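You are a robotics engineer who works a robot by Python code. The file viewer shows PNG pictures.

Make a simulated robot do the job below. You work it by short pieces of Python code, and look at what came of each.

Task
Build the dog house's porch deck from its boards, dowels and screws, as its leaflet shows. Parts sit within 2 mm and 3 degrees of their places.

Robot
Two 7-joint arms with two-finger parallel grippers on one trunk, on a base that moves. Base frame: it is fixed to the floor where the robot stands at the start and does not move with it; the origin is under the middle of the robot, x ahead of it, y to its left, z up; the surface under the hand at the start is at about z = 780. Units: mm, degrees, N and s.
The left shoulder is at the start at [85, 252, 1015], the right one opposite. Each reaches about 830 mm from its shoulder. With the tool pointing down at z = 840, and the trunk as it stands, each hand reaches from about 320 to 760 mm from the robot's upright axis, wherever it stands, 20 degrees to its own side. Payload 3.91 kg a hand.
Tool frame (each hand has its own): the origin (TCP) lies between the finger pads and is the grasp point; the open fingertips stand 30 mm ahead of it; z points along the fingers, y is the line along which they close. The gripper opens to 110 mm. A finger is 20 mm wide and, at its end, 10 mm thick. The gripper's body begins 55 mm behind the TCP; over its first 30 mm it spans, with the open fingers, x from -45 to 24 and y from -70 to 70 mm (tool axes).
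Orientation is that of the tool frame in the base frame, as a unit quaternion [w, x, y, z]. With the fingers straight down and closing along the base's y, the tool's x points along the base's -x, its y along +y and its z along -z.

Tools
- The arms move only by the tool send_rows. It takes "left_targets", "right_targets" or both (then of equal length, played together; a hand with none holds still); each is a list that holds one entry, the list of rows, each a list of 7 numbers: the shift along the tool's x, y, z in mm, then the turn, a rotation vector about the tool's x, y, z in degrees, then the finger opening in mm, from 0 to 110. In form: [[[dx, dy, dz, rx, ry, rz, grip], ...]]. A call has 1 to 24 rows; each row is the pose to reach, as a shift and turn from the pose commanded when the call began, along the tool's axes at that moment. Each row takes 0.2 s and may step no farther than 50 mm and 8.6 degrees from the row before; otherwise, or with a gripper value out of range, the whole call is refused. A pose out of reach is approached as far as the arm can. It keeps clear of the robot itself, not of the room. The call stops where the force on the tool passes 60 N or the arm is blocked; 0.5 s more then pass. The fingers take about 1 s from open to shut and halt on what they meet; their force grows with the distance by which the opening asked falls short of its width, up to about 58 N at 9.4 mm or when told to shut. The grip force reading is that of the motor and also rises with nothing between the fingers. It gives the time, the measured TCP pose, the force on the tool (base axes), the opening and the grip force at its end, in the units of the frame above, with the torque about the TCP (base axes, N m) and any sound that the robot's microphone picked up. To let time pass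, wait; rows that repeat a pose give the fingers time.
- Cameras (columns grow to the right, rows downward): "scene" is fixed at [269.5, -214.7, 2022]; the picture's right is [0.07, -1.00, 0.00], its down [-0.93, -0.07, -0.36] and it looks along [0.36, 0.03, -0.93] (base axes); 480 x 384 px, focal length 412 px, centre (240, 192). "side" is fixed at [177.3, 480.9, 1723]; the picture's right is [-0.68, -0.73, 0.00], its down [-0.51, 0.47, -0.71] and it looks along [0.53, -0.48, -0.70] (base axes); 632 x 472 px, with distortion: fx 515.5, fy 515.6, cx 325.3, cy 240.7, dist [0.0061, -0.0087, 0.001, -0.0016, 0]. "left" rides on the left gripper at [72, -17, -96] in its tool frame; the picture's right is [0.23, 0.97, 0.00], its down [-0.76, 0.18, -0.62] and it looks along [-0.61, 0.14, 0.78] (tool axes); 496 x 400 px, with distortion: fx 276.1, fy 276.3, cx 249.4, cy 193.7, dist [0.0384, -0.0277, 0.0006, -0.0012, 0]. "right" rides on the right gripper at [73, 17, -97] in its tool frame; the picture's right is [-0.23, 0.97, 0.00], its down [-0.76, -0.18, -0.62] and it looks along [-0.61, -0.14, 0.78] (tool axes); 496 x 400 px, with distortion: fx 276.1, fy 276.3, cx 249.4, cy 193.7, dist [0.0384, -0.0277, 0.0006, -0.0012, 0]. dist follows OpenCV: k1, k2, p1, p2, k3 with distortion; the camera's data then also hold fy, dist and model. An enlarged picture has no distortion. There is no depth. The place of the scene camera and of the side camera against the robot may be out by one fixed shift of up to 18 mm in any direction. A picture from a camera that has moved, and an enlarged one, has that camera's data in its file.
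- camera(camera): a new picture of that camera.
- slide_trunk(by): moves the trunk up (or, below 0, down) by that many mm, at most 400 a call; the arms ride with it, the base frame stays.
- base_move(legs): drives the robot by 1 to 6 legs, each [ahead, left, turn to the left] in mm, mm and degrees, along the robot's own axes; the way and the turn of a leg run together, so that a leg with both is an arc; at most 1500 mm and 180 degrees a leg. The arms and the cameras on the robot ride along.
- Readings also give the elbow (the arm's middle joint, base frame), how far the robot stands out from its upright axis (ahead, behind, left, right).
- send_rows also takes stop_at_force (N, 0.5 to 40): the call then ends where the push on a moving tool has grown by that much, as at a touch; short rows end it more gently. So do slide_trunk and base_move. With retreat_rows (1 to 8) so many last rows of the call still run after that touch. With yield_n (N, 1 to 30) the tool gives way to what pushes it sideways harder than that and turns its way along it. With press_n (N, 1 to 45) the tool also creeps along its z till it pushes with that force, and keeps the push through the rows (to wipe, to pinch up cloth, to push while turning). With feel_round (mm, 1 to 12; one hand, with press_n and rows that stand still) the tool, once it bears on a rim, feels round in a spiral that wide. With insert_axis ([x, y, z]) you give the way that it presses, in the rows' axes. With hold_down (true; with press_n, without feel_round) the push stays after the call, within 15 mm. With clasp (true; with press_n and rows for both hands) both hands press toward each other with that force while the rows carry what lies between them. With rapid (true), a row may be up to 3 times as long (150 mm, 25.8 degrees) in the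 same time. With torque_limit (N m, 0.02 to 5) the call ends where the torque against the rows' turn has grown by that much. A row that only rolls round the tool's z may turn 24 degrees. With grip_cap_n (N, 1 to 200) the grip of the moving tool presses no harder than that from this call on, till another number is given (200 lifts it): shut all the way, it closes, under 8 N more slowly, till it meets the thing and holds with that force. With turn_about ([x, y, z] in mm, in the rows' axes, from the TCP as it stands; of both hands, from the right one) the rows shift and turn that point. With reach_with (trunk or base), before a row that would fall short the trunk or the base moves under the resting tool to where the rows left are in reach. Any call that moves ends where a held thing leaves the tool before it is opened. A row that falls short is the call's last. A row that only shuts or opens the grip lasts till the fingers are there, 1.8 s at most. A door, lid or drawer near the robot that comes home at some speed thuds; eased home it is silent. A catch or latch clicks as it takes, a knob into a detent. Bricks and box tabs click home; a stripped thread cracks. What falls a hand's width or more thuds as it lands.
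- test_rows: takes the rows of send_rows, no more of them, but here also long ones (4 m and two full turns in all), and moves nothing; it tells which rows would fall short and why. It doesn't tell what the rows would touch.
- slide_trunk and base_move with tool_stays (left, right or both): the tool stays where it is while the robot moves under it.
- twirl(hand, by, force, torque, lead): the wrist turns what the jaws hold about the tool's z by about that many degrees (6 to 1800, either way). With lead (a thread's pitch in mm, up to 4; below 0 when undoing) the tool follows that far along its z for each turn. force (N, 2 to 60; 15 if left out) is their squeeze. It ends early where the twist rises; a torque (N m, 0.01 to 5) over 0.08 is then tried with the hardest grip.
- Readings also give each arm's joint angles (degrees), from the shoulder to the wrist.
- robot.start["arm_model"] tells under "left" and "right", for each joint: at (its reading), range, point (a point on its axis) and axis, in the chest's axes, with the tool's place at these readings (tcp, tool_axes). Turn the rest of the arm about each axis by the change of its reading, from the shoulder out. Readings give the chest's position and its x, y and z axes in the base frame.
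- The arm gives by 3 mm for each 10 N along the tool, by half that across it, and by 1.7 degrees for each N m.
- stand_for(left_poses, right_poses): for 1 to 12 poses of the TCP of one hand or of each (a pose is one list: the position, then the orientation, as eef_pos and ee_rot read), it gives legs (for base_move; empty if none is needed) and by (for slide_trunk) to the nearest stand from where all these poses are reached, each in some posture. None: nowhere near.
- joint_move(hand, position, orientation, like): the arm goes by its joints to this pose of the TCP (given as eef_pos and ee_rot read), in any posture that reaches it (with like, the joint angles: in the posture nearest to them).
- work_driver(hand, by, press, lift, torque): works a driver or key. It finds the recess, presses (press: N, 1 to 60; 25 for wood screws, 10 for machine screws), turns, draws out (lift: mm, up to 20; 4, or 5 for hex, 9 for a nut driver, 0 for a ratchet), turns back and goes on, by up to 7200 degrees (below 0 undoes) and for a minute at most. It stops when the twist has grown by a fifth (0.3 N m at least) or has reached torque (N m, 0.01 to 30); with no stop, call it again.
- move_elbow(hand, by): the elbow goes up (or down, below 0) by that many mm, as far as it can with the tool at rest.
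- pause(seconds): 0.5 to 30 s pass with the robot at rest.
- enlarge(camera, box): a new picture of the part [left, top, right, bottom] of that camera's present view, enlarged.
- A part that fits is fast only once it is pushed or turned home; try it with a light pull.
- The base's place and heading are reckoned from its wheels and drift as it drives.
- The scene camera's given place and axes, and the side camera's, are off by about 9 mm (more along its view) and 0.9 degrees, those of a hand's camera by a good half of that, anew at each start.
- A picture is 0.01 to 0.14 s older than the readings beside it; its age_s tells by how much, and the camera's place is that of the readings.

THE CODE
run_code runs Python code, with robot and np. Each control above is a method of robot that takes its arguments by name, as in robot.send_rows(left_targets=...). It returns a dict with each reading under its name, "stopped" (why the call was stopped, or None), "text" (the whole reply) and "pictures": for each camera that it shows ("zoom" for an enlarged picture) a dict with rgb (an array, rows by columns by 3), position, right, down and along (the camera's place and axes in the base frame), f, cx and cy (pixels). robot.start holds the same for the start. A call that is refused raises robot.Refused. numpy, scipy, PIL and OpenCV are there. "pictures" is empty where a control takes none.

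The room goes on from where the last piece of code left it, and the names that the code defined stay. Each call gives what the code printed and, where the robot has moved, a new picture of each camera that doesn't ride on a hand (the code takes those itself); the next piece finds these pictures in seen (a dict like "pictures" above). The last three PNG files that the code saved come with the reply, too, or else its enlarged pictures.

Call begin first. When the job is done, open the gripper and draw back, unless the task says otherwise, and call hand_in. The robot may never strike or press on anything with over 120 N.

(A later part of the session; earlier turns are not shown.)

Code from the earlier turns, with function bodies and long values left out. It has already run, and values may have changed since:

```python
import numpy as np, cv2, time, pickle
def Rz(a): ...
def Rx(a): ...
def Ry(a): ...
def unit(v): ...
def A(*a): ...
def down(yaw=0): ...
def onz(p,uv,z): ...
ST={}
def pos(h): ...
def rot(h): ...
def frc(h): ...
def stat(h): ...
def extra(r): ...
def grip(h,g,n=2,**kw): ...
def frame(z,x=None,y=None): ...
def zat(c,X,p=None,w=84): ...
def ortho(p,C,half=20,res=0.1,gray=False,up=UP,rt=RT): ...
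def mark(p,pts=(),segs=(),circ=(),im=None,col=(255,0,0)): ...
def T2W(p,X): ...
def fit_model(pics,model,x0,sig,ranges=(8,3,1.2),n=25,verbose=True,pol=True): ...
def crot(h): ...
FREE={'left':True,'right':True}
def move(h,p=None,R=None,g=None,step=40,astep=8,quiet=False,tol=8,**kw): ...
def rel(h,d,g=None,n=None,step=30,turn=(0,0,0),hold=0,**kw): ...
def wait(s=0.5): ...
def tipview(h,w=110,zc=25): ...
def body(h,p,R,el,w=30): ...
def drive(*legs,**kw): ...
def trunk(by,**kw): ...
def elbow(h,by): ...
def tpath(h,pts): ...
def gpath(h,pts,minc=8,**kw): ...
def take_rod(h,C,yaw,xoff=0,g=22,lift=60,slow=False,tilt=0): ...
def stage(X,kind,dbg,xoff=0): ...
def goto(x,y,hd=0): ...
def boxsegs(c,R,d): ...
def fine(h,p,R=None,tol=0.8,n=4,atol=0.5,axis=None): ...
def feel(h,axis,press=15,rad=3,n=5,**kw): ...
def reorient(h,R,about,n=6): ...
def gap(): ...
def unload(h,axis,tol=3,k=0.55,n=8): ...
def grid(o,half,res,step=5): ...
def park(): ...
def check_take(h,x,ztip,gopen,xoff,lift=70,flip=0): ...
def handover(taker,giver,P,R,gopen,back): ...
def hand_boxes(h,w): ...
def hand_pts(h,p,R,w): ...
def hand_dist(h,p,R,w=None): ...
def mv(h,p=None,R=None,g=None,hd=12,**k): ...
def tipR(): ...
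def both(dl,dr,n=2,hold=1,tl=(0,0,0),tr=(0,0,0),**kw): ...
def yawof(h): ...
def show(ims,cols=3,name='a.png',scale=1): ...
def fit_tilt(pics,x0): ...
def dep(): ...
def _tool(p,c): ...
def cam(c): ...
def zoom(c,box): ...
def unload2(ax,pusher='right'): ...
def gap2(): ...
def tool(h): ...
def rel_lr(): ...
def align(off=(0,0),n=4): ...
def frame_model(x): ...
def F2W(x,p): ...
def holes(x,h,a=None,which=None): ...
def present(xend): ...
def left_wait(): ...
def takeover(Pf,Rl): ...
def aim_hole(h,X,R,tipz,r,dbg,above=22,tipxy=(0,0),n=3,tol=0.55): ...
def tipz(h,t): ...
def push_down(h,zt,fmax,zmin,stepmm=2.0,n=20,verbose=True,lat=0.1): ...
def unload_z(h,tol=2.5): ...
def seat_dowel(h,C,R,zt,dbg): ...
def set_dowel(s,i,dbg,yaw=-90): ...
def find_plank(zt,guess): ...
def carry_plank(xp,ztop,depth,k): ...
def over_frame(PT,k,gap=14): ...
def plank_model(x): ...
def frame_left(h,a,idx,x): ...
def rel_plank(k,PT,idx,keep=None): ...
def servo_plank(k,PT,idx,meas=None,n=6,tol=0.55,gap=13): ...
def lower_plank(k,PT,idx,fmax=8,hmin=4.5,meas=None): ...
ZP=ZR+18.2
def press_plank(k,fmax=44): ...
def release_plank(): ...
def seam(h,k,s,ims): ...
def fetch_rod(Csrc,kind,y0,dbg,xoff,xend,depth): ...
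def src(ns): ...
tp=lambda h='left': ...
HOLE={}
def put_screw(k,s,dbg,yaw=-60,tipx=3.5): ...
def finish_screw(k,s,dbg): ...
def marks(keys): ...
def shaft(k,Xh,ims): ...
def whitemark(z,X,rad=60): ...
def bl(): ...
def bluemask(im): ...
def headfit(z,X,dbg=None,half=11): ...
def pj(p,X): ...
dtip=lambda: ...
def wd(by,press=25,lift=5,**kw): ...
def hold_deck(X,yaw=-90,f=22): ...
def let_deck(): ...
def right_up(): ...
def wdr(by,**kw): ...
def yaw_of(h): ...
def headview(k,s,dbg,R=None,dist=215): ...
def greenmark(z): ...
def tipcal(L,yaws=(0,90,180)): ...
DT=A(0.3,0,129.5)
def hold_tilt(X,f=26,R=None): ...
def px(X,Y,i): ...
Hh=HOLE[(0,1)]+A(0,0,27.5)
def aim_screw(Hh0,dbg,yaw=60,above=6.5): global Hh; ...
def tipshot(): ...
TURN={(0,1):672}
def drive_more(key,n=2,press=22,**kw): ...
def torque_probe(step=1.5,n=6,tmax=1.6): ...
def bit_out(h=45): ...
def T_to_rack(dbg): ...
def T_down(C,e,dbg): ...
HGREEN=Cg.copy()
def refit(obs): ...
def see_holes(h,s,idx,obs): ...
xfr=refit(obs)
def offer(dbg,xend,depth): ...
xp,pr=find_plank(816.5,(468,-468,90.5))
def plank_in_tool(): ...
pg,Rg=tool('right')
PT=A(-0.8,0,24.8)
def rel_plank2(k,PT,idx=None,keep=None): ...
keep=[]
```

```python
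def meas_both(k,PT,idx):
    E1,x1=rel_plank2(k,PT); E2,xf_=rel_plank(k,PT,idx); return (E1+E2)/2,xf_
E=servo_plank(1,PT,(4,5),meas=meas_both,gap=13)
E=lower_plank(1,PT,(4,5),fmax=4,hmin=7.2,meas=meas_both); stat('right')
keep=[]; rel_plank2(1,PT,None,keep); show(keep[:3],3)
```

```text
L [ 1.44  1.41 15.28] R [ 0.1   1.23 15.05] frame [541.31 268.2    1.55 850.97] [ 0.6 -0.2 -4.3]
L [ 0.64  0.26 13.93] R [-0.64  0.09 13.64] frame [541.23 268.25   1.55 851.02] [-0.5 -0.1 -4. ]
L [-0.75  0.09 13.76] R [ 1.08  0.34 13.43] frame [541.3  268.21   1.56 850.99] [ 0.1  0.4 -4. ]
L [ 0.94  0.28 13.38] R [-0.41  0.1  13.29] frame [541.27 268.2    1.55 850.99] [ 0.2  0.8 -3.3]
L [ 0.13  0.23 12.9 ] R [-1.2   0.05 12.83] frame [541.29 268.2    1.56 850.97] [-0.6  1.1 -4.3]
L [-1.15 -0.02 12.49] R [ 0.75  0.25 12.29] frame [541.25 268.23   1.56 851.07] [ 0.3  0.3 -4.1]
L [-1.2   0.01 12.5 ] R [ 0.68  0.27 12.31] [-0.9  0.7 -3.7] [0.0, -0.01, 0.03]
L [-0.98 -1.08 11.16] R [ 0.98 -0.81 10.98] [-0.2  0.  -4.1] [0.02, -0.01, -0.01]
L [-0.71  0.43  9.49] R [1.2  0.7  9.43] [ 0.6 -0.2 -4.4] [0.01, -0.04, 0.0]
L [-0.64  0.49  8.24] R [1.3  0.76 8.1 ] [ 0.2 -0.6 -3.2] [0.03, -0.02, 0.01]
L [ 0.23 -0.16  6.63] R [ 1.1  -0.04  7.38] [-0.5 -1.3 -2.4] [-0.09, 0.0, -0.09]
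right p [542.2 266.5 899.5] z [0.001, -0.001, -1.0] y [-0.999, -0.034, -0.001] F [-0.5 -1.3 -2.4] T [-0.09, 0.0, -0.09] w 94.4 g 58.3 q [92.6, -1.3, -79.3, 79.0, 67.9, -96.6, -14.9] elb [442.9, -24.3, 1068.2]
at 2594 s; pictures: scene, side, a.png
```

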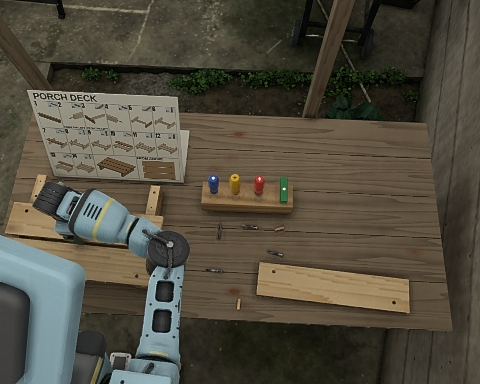

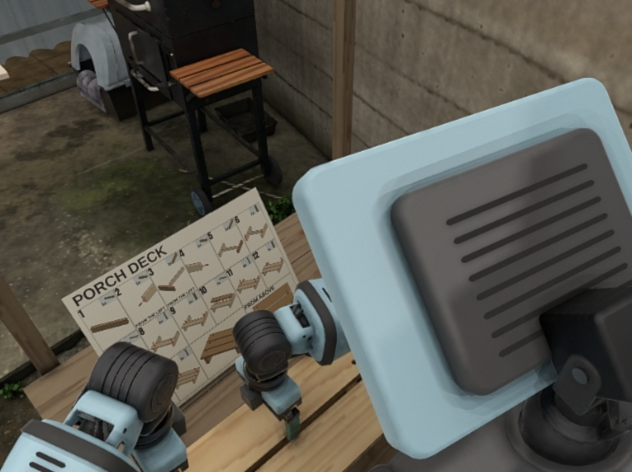

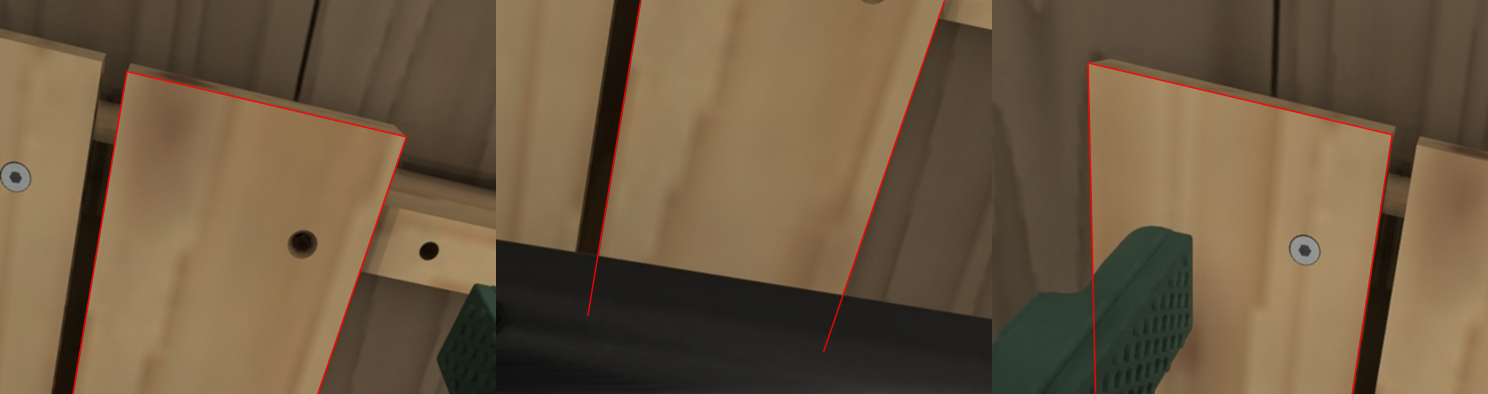

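```python
rel('right',A(-0.8,0,0),turn=(0,0,-0.15),n=1,hold=1); wait()
for i in range(3):
    E,_=meas_both(1,PT,(4,5)); print(E[0],E[1],frc('right'),ST['right_wrist_torque'],pos('right'))
    if frc('right')[2]>0 or E[:,2].mean()<5.8: break
    rel('right',A(0,0,-1),n=1,hold=1); wait()
E,_=meas_both(1,PT,(4,5)); print(E[0],E[1],frc('right'),ST['right_wrist_torque'],pos('right'))
```

```text
[ 0.27 -0.14  6.59] [-0.06 -0.18  6.87] [-0.1 -1.  -3.6] [-0.02, 0.03, -0.01] [542.4 265.2 900.1]
[ 0.23 -0.22  6.73] [ 0.08 -0.24  7.04] [ 2.4 -1.8 -1.5] [0.02, -0.05, 0.05] [542.2 265.2 900.1]
[ 0.26 -0.12  6.65] [-0.15 -0.18  6.98] [ 1.5 -1.9 -0.7] [0.01, 0.0, 0.03] [542.2 265.2 900.1]
[ 0.31 -0.2   6.45] [-0.14 -0.26  6.49] [2.3 0.  1.8] [-0.03, -0.06, 0.0] [542.2 265.2 899.8]
at 2598 s; pictures: scene, side, 3226_zoom.png, 3228_zoom.png, 3229_zoom.png
```

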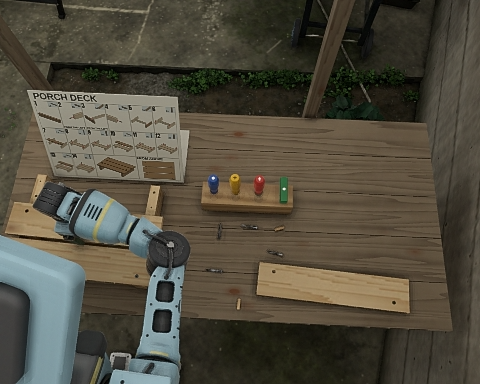

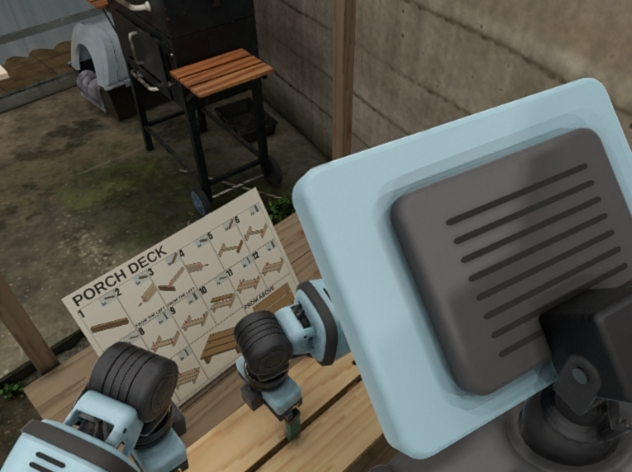

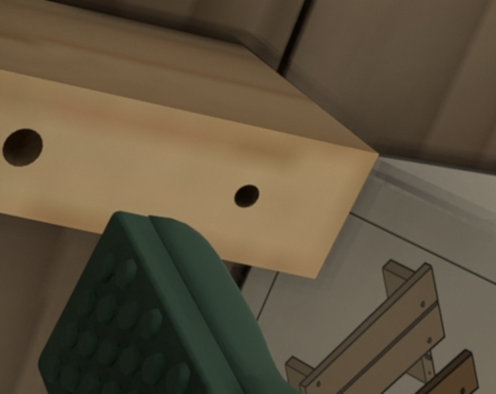

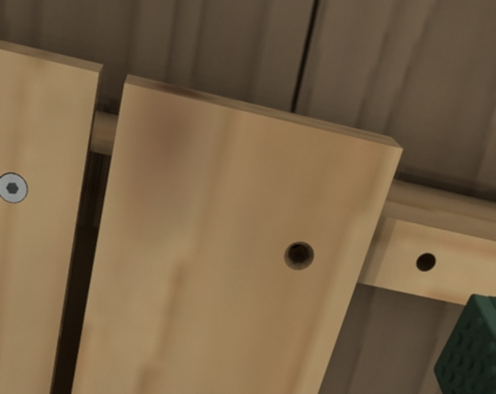

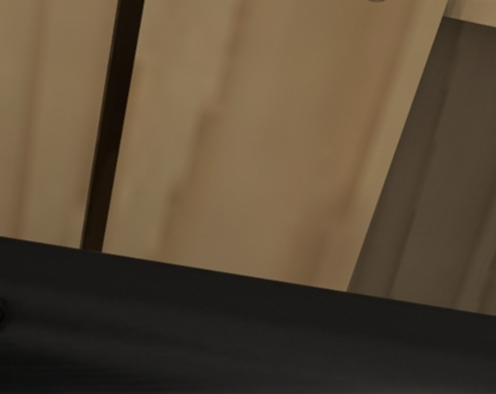

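```python
release_plank(); wait(); print(meas_both(1,PT+A(0,0,52),(4,5))[0] if False else '')
press_plank(1)
ims=[]
mv('right',A(540,-60,1000),down(60)); mv('left',A(540,480,1020),down(-90),g=60)
seam('left',1,1,ims); left_wait(); grip('right',60,1); seam('right',1,-1,ims)
show([np.rot90(i,2) for i in ims],2,scale=1.6)
```

```text
[(5.1, 3, 5.3, 2), (4.6, 6, 3.9, 6), (3.3, 10, 2.1, 9), (3.0, 10, 3.1, 10), (1.4, 14, 2.2, 12), (0.2, 15, 0.0, 14), (-0.7, 19, 1.4, 15), (-0.9, 21, 1.1, 21), (-1.0, 27, 1.2, 23), (-1.0, 28, 1.1, 28), (-1.0, 33, 1.1, 31), (-1.0, 40, 1.1, 34), (-1.0, 41, 1.1, 37), (-1.0, 46, 1.1, 40), (-1.0, 44, 1.0, 45), (-1.0, 49, 1.0, 45)] [-3.5  4.8 49.1] [ 0.3 -2.5 44.6]
at 2643 s; pictures: scene, side, a.png
```

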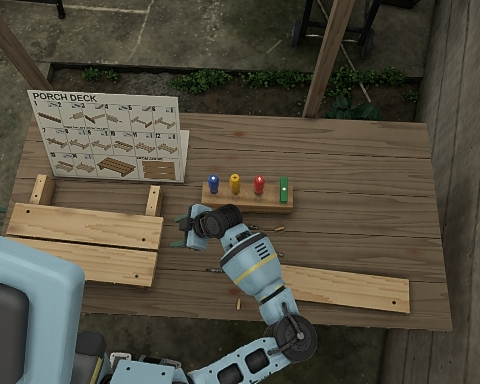

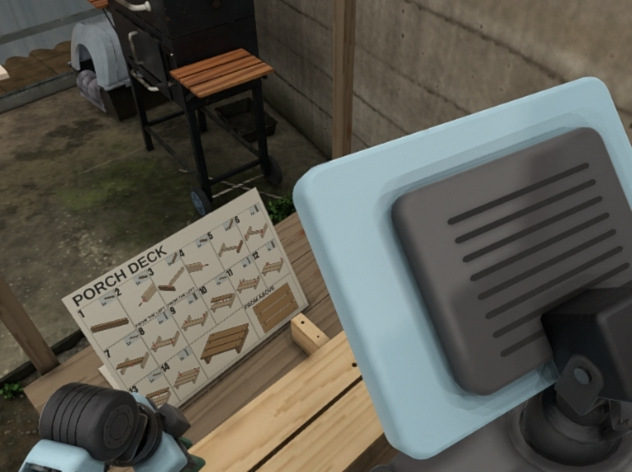

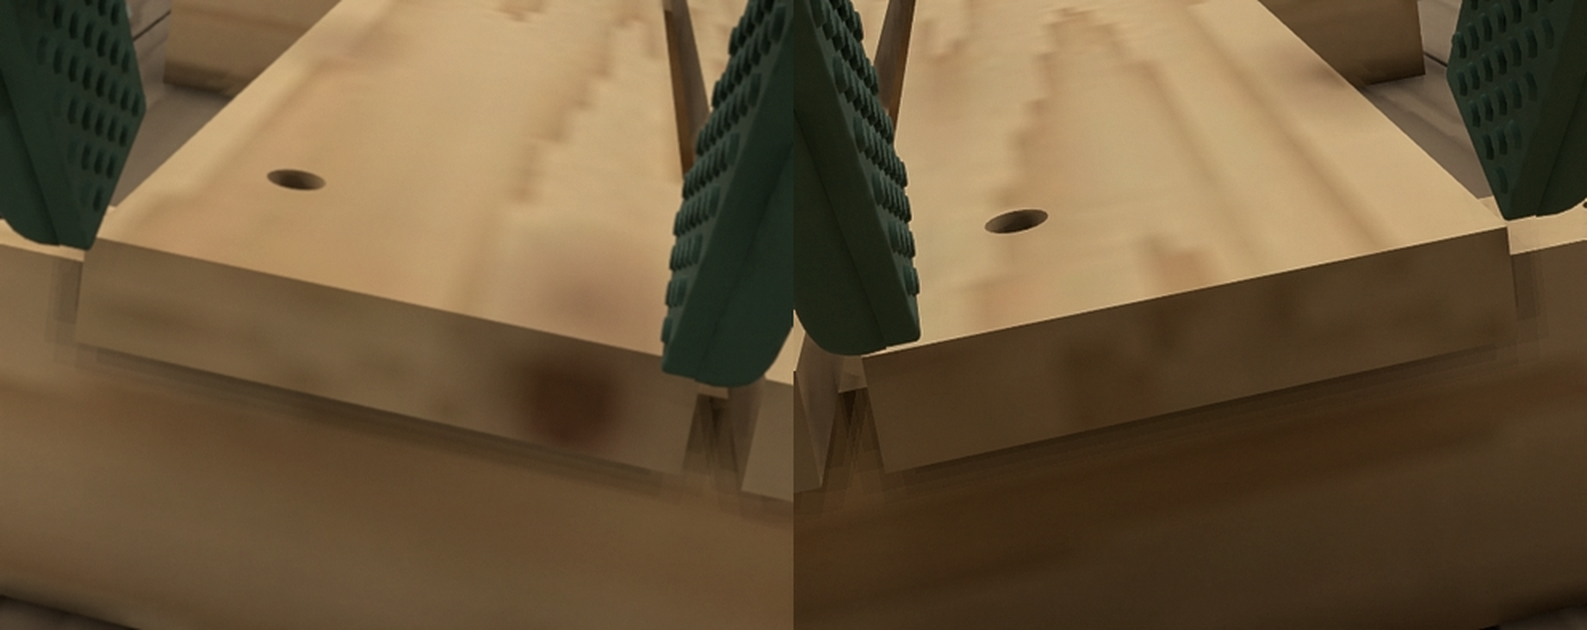

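```python
mv('right',A(520,-60,1000),down(45),g=26)
dbg=[]; Pf,Rl=fetch_rod(A(598,-115,784),'s',0,dbg,7,32,16); show(dbg)
```

```text
at [ 589.  -115.3  984.2] elb [350.3, -305.0, 1113.5] [(79, 'blue', 'hand'), (84, 'yellow', 'hand'), (92, 'red', 'hand')]
[ 596.52 -116.13  784.  ] [ 1.    0.02 -0.  ] 1.279150994315927 [(35, 'blue', 'hand'), (42, 'yellow', 'hand'), (57, 'red', 'hand')]
took right touch z 810.0 w 4.9 4.9 g 58.1 F [ 0.2  0.5 -0.2]
at 2670 s; pictures: scene, side, a.png
```

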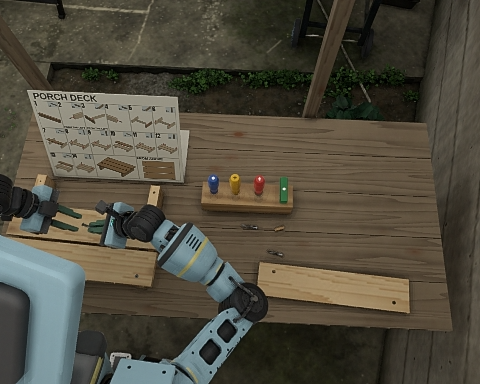

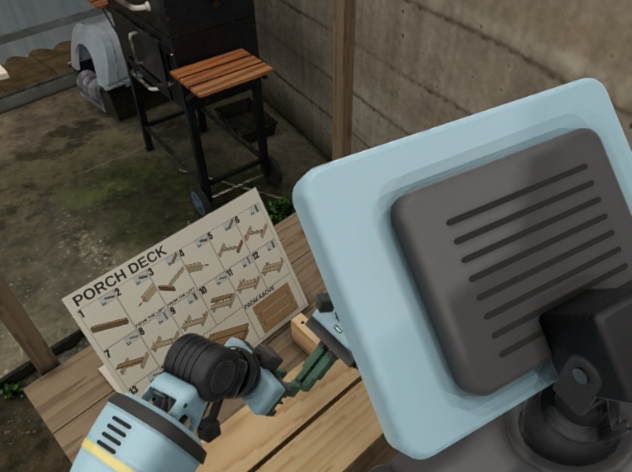

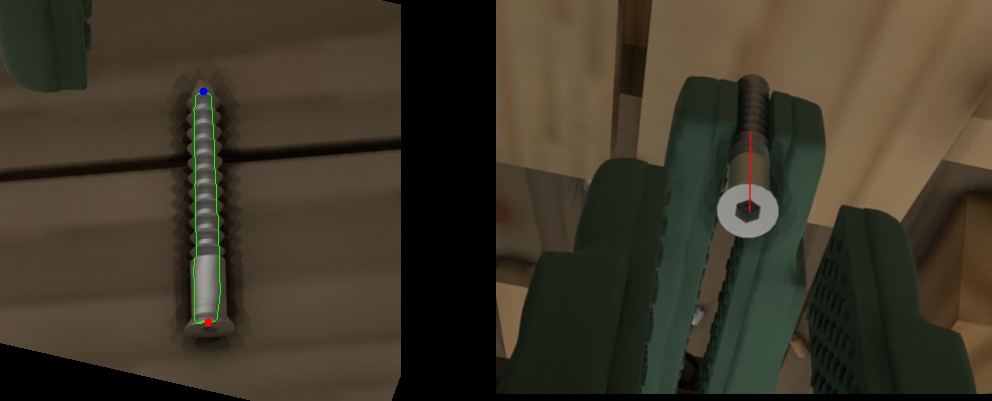

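```python
def put_screw(k,s,dbg,yaw=-60,tipx=2.8):
    X=F2W(xfr,(-104+104*k+24*s,176*s,ZP)); R=down(yaw)@Ry(-2.5); tip=A(tipx,0,64); tp=lambda:pos('left')+rot('left')@tip
    dbg.append(tipview('left',130,40))
    C,e=aim_hole('left',X,R,64,5.5,dbg,above=26,tipxy=(tipx,0)); HOLE[(k,s)]=C.copy()
    FREE['left']=False
    rel('left',e+A(0,0,-20),n=6); wait(); dbg.append(zat('left',C,None,84))
    d=C-tp(); rel('left',A(d[0],d[1],0)*0.5+A(0,0,-2),n=1,hold=1)
    r=rel('left',A(0,0,-32),n=22,stop_at_force=3); d=tp()-C; print(bool(r['stopped']),d,frc('left'))
    for j in range(3):
        if d[2]<-19.5 or d[2]>-2: break
        # bearing on the cone: push lightly and follow the side force
        for i in range(4):
            rel('left',A(0,0,-1.0),n=1,hold=2); f=frc('left')
            if f[2]>5 or tp()[2]-C[2]<d[2]-2: break
        print('cone',tp()-C,f)
        l=f*A(1,1,0); l=unit(l)*0.9 if np.linalg.norm(l)>1 else l*0
        rel('left',l+A(0,0,max(f[2],0)*0.25),n=1,hold=1)
        r=rel('left',A(0,0,-26-(tp()-C)[2]),n=18,stop_at_force=3); d=tp()-C; print(bool(r['stopped']),d,frc('left'))
    dbg.append(zat('left',C+A(0,0,10),None,100))
    if d[2]>-19.5: print('NOT IN'); return False
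    finish_screw(k,s,dbg); return True
takeover(Pf,Rl); mv('right',A(470,-170,1020),down(-20))
dbg=[]; mv('left',A(530,380,1020),down(-30)); ok=put_screw(1,1,dbg,yaw=-30); show(dbg)
```

```text
left w 8.7 [1.1 0.5 0.5] [-0.4  0.3  0.3]
hole [560.18 443.69 868.8 ] 5.47 0.9 left to go [0.26 0.19]
True [-0.43  0.72 -7.66] [-0.6 -1.2  0. ]
cone [ -1.08  -0.47 -10.46] [-0.1  0.8 -0.5]
True [  1.14   0.6  -19.36] [-1.7 -0.7  0. ]
cone [  0.92  -0.06 -22.56] [-1.2  0.9  1.7]
True [ -0.98   1.56 -20.86] [-0.3 -0.2  1.7]
[ -1.68   1.77 -20.77] [ 1.5 -0.1  2.6]
[ -1.68   1.77 -20.97] [0.6 0.  2.5]
[ -1.58   1.77 -21.07] [ 0.5 -0.1  4.8]
[ -1.47   1.79 -21.17] [0.5 2.  9.2]
at 2708 s; pictures: scene, side, a.png
```

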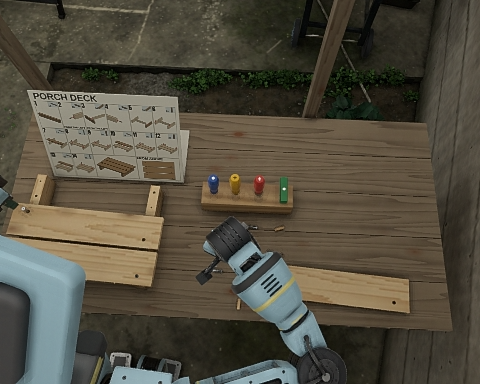

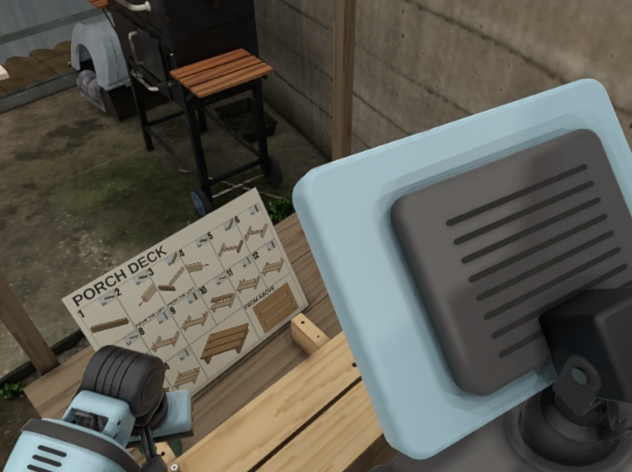

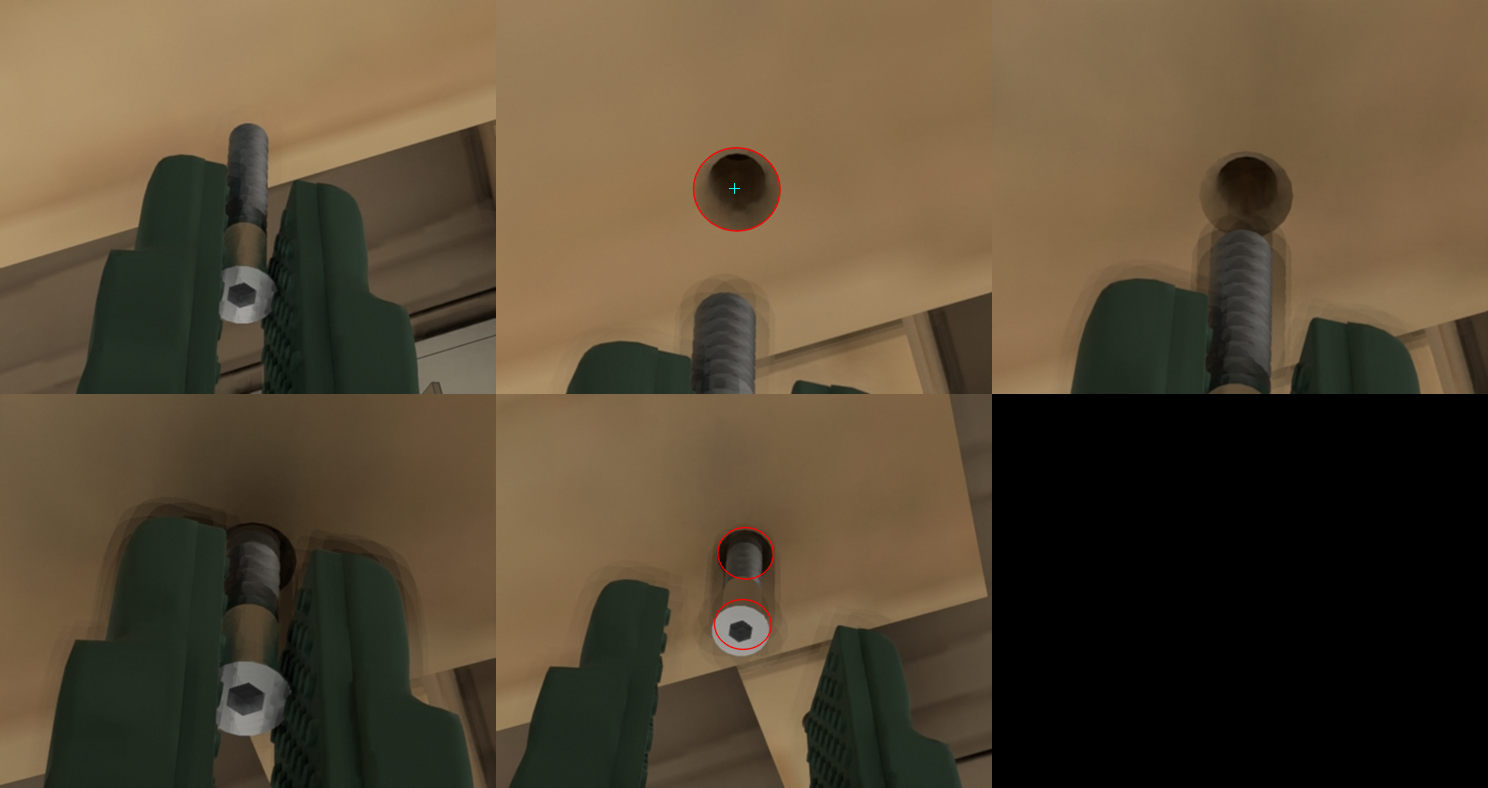

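```python
dbg=[]; Pf,Rl=fetch_rod(A(476,-114,784),'s',90,dbg,7,32,16); show(dbg)
```

```text
at [ 476.5 -114.3  984.5] elb [289.3, -348.5, 1111.3] [(150, 'blue', 'hand'), (156, 'yellow', 'hand'), (177, 'red', 'hand')]
[ 475.27 -116.08  784.  ] [-0.05  1.    0.  ] 92.72869830107243 [(134, 'blue', 'hand'), (141, 'yellow', 'hand'), (144, 'rack', 'hand')]
took right touch z 811.0 w 5.4 5.4 g 57.9 F [-0.1  0.  -0.6]
at 2737 s; pictures: scene, side, a.png
```

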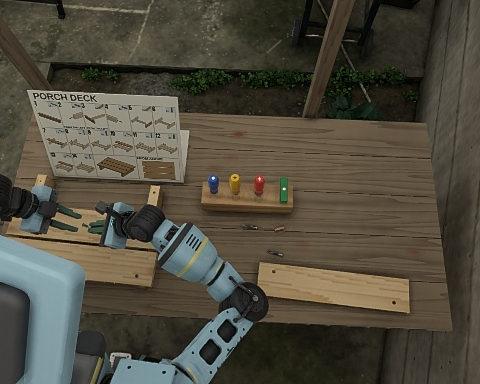

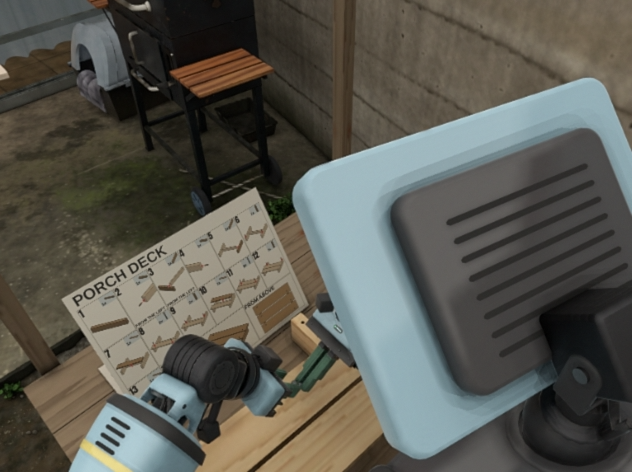

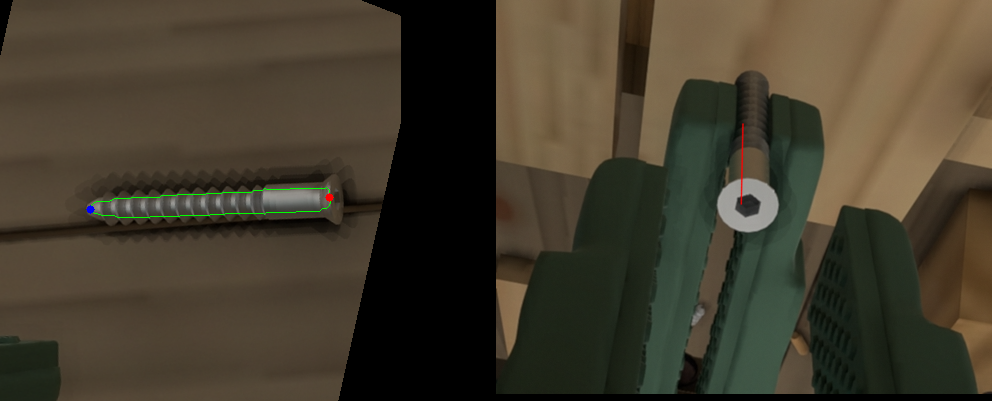

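```python
takeover(Pf,Rl); mv('right',A(470,-170,1020),down(-20))
dbg=[]; mv('left',A(510,200,1020),down(-70)); ok=put_screw(1,-1,dbg,yaw=-70); show(dbg)
```

```text
left w 8.3 [3.  0.6 0.6] [-2.9 -0.8 -0.3]
hole [521.62  91.71 868.8 ] 5.45 0.99 left to go [ 0.44 -0.21]
True [-0.92 -1.84 -1.56] [0.8 0.  0. ]
NOT IN
at 2759 s; pictures: scene, side, a.png
```

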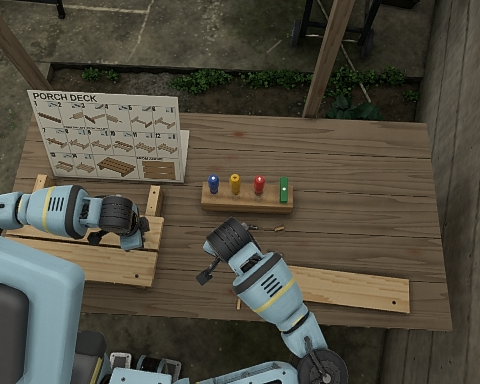

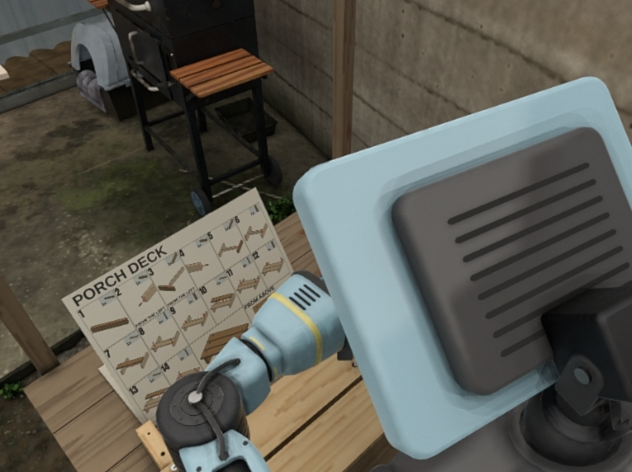

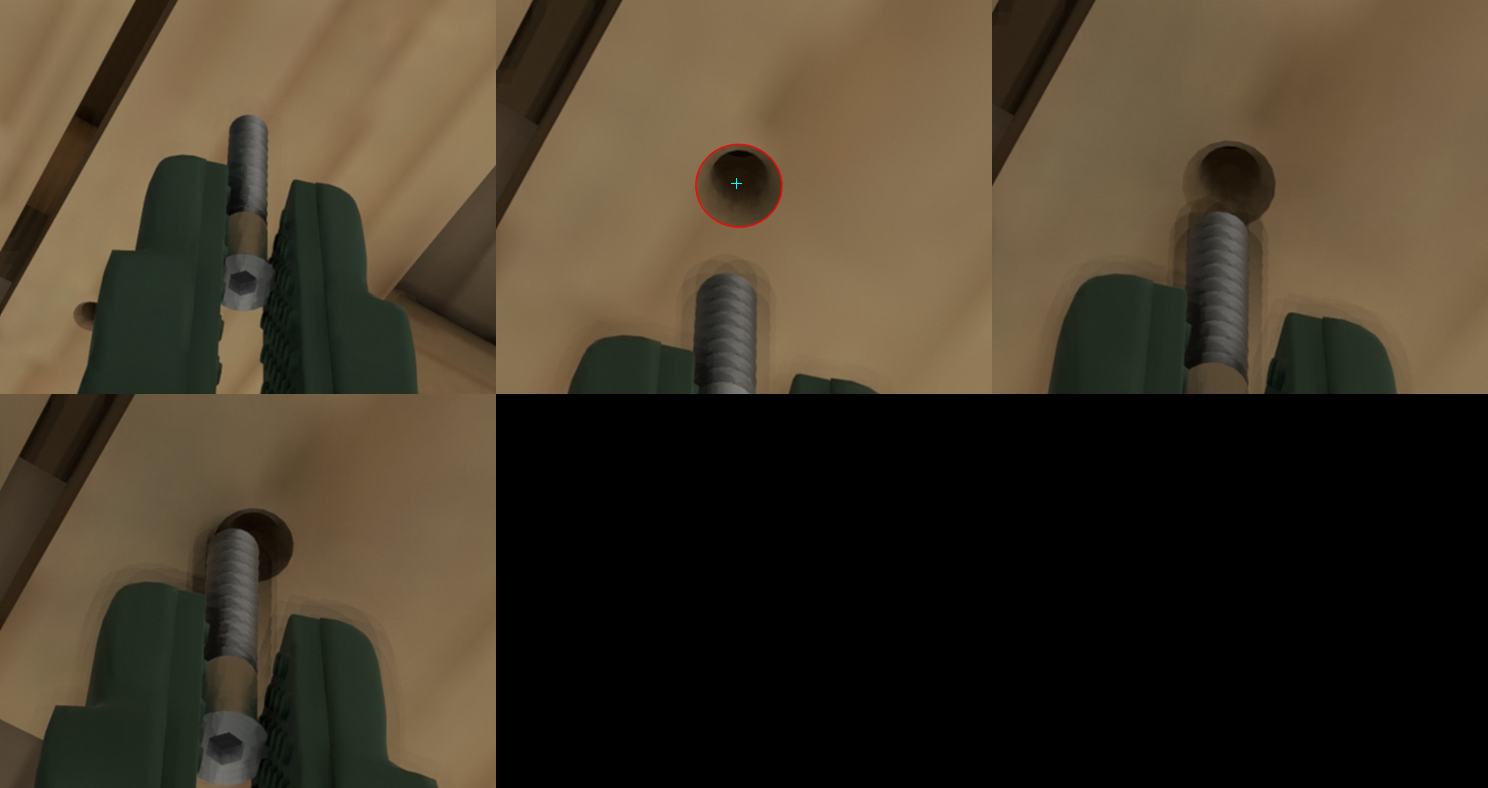

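```python
C=HOLE[(1,-1)]; tip=A(2.8,0,64); R=crot('left')
dd=R[:,0]*0.8+R[:,1]*2.6; dd[2]=0.6
rel('left',dd,n=2,hold=1); wait(); dbg=[zat('left',C+A(0,0,10),None,100)]; print(tp()-C,frc('left'))
r=rel('left',A(0,0,-24),n=18,stop_at_force=3); d=tp()-C; print(bool(r['stopped']),d,frc('left'))
dbg.append(zat('left',C+A(0,0,10),None,100))
if d[2]<-19.5: finish_screw(1,-1,dbg)
show(dbg)
```

```text
[-0.02  0.56 -0.46] [-0.1  0.2 -0.5]
True [ 0.58  0.56 -6.36] [ 0.2  0.7 -1. ]
at 2762 s; pictures: scene, side, a.png
```

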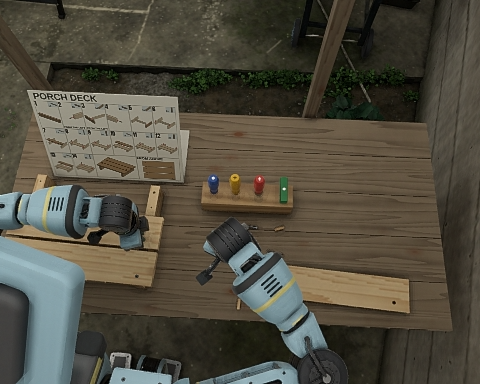

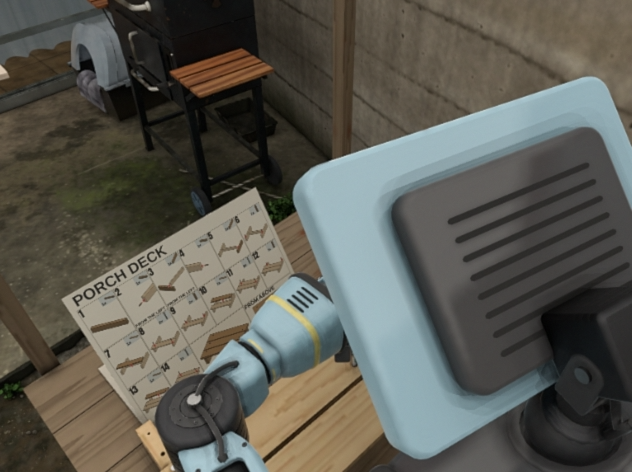

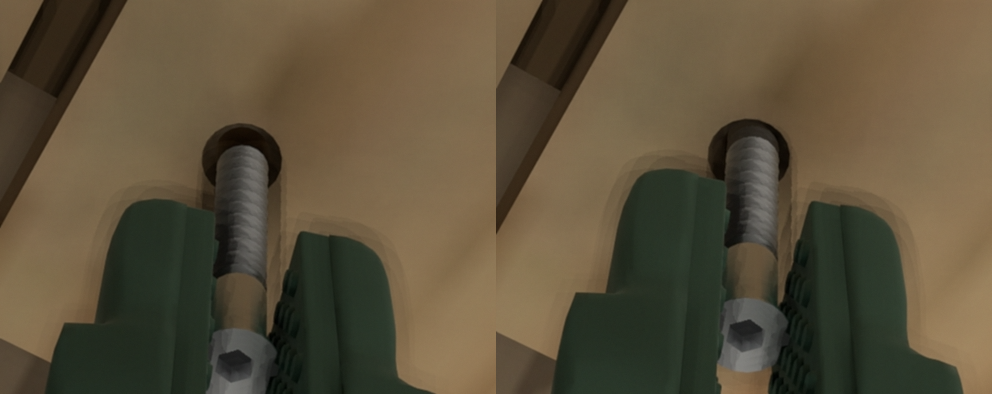

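```python
def ease_in(C,zgoal=-19.5,n=20):
    log=[]
    for i in range(n):
        f=frc('left'); l=np.where(np.abs(f)>1.5,f,0)*A(0.15,0.15,0)
        rel('left',np.clip(l,-.6,.6)+A(0,0,-1.5),n=1,hold=1); d=tp()-C; f=frc('left'); log.append((round(float(d[2]),1),round(float(f[2]),1)))
        if f[2]>5 or d[2]<-24: break
    print(log,d,f); return d
rel('left',-R[:,1]*0.4*A(1,1,0),n=1); d=ease_in(C); dbg=[zat('left',C+A(0,0,10),None,100)]
if d[2]<-19.5: finish_screw(1,-1,dbg)
show(dbg)
```

```text
[(-8.2, 0.1), (-10.3, -0.7), (-11.7, 0.3), (-12.3, -0.3), (-15.1, -0.6), (-15.2, -0.1), (-17.1, -0.1), (-20.2, 1.1), (-20.3, 5.3)] [ -0.37  -0.   -20.26] [ 0.8 -0.9  5.3]
[ -0.56  -0.06 -20.37] [0.8 0.6 4.2]
[ -0.56  -0.16 -20.37] [-0.4  1.2  9.5]
at 2772 s; pictures: scene, side, a.png
```

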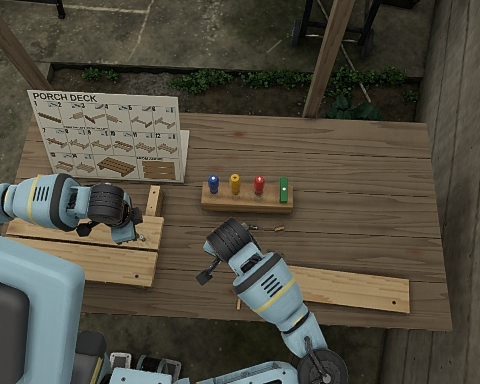

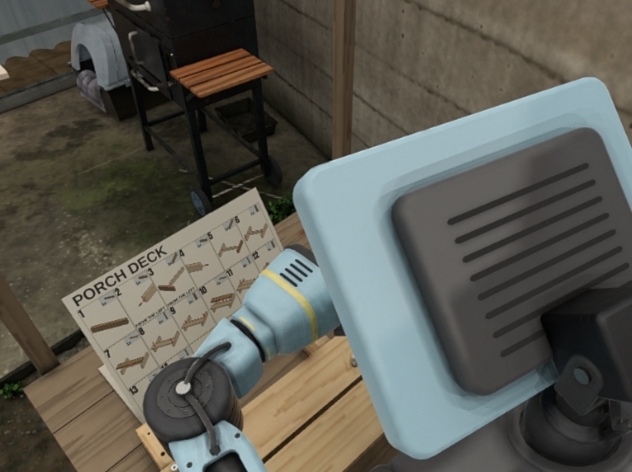

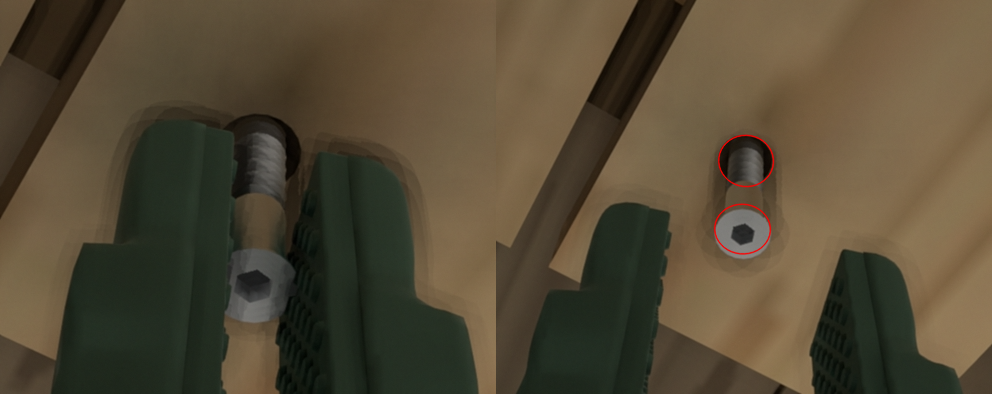

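```python
def take_T(dbg):
    global DT,HGREEN
    gpath('right',[(A(580,-290,1040),down(45)),(A(HGREEN[0]-15,HGREEN[1]-15,1040),down(95)),(A(HGREEN[0],HGREEN[1]-1,1000),down(95))],g=100)
    T0=A(HGREEN[0],HGREEN[1],916.1); mv('right',T0+A(0,-1,48),down(95),step=12); wait()
    cs=[]
    for i in range(2):
        z=zat('right',T0,None,200); c=onz(z,greenmark(z),916.1); cs.append(c)
    o=ortho(z,c,45,0.15).astype(float)
    dbg.append(mark(z,segs=[(c+Rz(5)@A(37,0,0),c-Rz(5)@A(37,0,0))]))
    c=np.mean(cs,0); lean=(c-HGREEN)*A(1,1,0)/200; print('top',cs,'lean',lean); assert np.linalg.norm(lean)<0.035
    ug=unit(lean+A(0,0,1)); R=frame(-ug,x=down(95)[:,0]); Pg=A(c[0],c[1],915.5)
    mv('right',Pg+ug*40,R,step=10); fine('right',Pg+ug*40,R,atol=0.3)
    r=move('right',Pg,R,step=4,stop_at_force=3); assert not r['stopped'],extra(r)
    fine('right',Pg,R,tol=0.7,atol=0.3); FREE['right']=False
    grip('right',82,1); grip('right',0,3); wait(); pg=tool('right')[0]; print('grip',pg,ST['right_width'],frc('right')); assert 73<ST['right_width']<77
    DT=A(0,0,129.5+pg[2]-914.5); dbg.append(tipview('right',220,30))
    r=rel('right',ug*20,n=8,stop_at_force=8); assert not r['stopped']
    r=rel('right',ug*80,n=14,stop_at_force=8); assert not r['stopped']; FREE['right']=True; wait()
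    zt=tipview('right',84,125); dbg.append(mark(zt,pts=[T2W(zt,(0,0,q)) for q in(110,120,130,140)]))
    mv('right',A(590,-295,1040),down(95),step=25); mv('right',A(520,-100,1075),down(45))
mv('left',A(500,280,1020),down(-90)); left_wait()
dbg=[]; take_T(dbg); ims=tipcal(DT[2],(0,90,180)); show(dbg+ims,3)
```

```text
at [ 712.2 -287.8 1001.8] elb [406.5, -251.5, 1152.6] [(43, 'red', 'hand'), (73, 'T', 'hand'), (105, 'yellow', 'hand')]
top [array([ 710.52, -292.12,  916.1 ]), array([ 710.54, -292.1 ,  916.1 ])] lean [-0.01 -0.01  0.  ]
grip [ 710.12 -293.1   916.68] 75.2 [0.2 0.7 0.4]
0 [ 1.   -0.09  0.  ]
90 [0.09 1.   0.  ]
180 [-1.    0.09 -0.  ]
at 2815 s; pictures: scene, side, a.png
```

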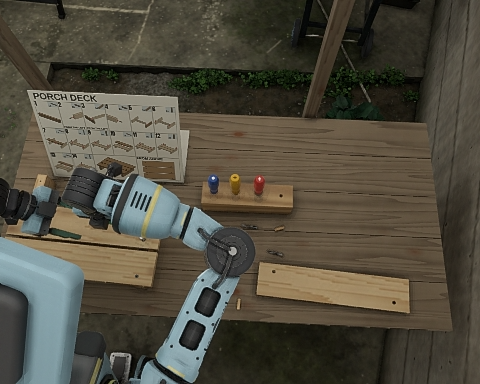

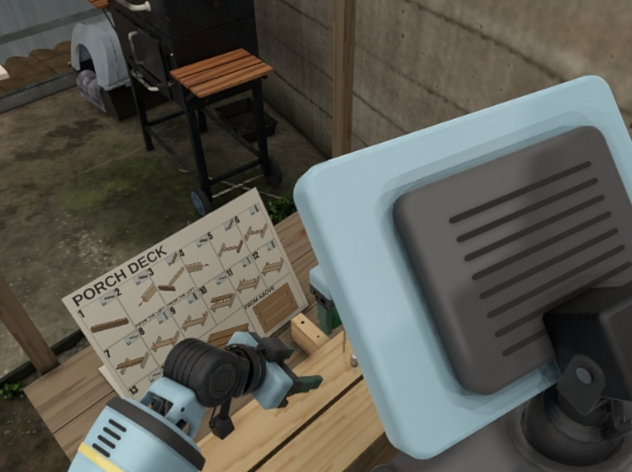

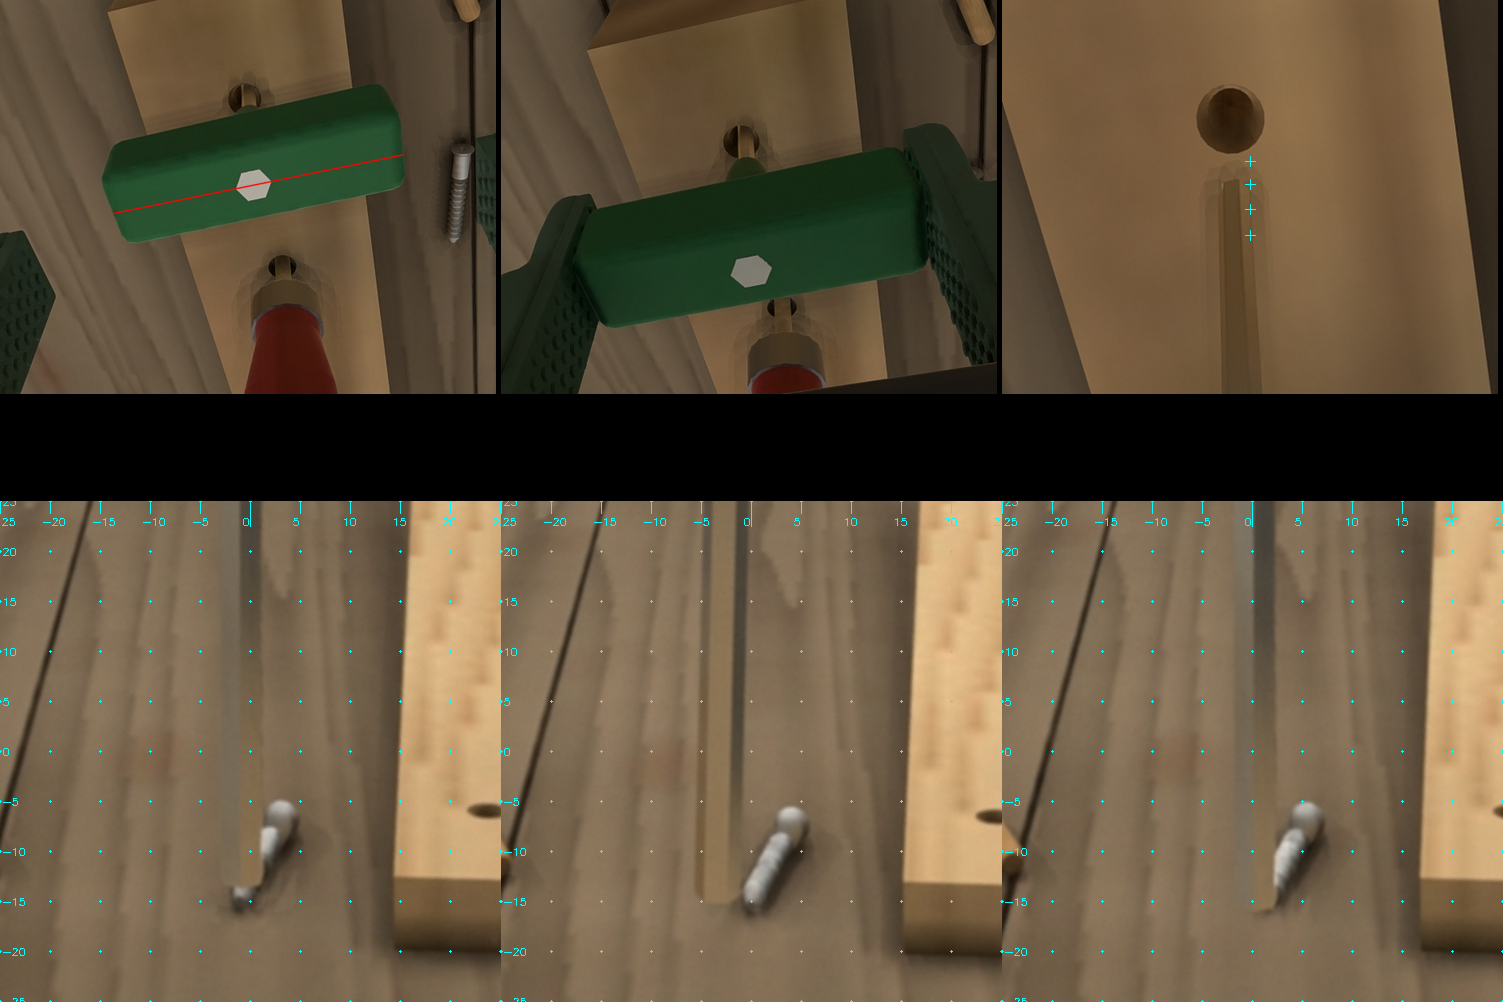

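```python
DT=A(-0.4,-2.8,131)
mv('right',A(520,100,1075),down(60))
mv('left',A(470,340,1030),Rx(-20)@down(-90)); hold_deck(F2W(xfr,(-80,100,ZP)))
dbg=[]; aim_screw(HOLE[(1,-1)]+A(0,0,28),dbg); show(dbg,2)
print([round(hand_dist('right',A(Hh[0],Hh[1],ZP+115),down(y))) for y in range(-100,241,30)])
```

```text
holding at [ 1.24 -0.59 -0.2 ] [ 0.2  3.7 22. ]
head [array([522.57,  90.26, 896.8 ]), array([523.52,  90.26, 896.8 ])]
tip-head [-0.11  0.31  7.19]
[134, 123, 123, 155, 158, 159, 173, 177, 168, 155, 158, 159]
at 2838 s; pictures: scene, side, a.png
```

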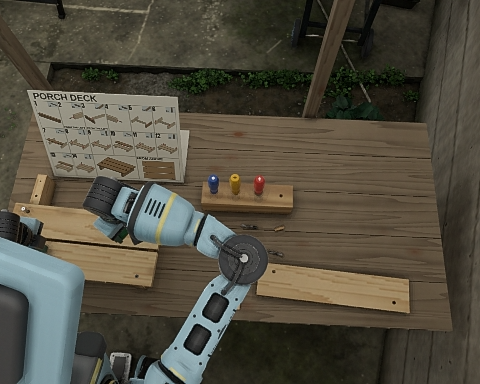

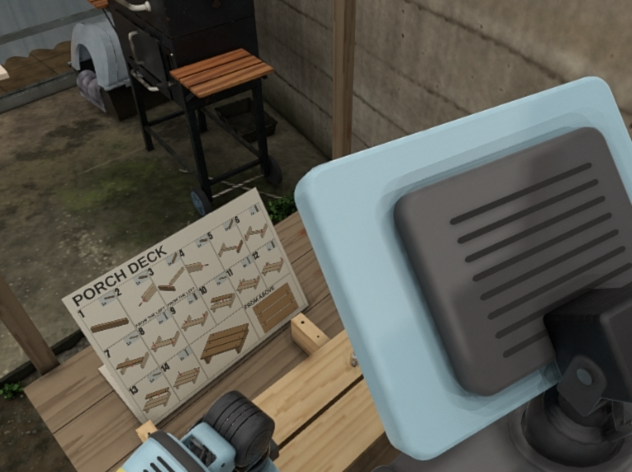

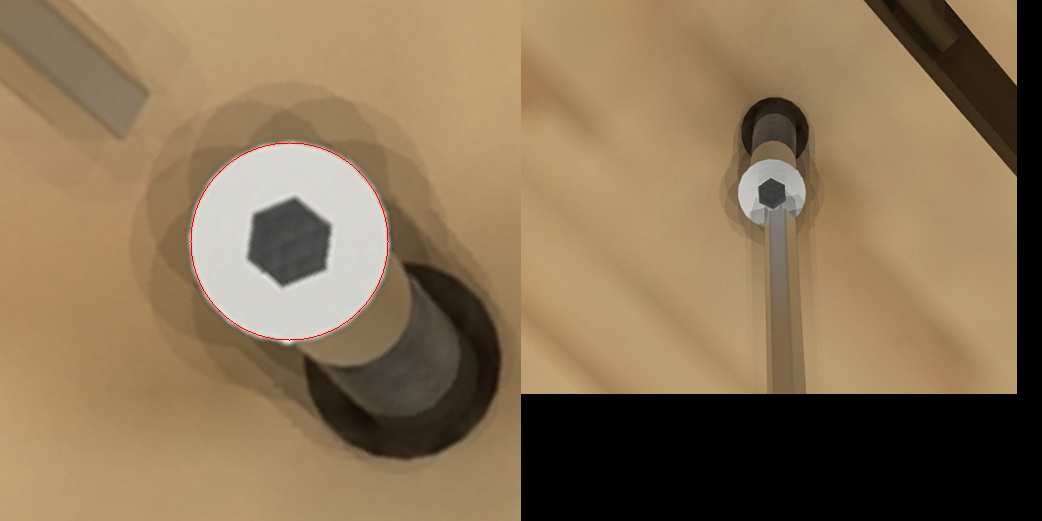

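```python
R=crot('right'); rel('right',(R[:,0]*0.8-R[:,1]*1.1)*A(1,1,0),n=1,hold=1); wait(); i0=zat('right',Hh,None,84)['rgb']*1.3
r=wdr(3700,press=22); TURN[(1,-1)]=r['turned']; show([i0]+tipshot())
```

```text
None
{'stopped': None, 'clock': 2901.3, 'stops so far': 1, 'turned': 630.0} stops so far: 1 / turned: 630.0
tip over plank [-2.97 -1.59 25.57] [ 0.01  0.01 -1.  ] FR [-0.6  1.1 -0.3] FL [-0.3  0.4 18.9] w 75.1 444 04:40
at 2901 s; pictures: scene, side, a.png
```

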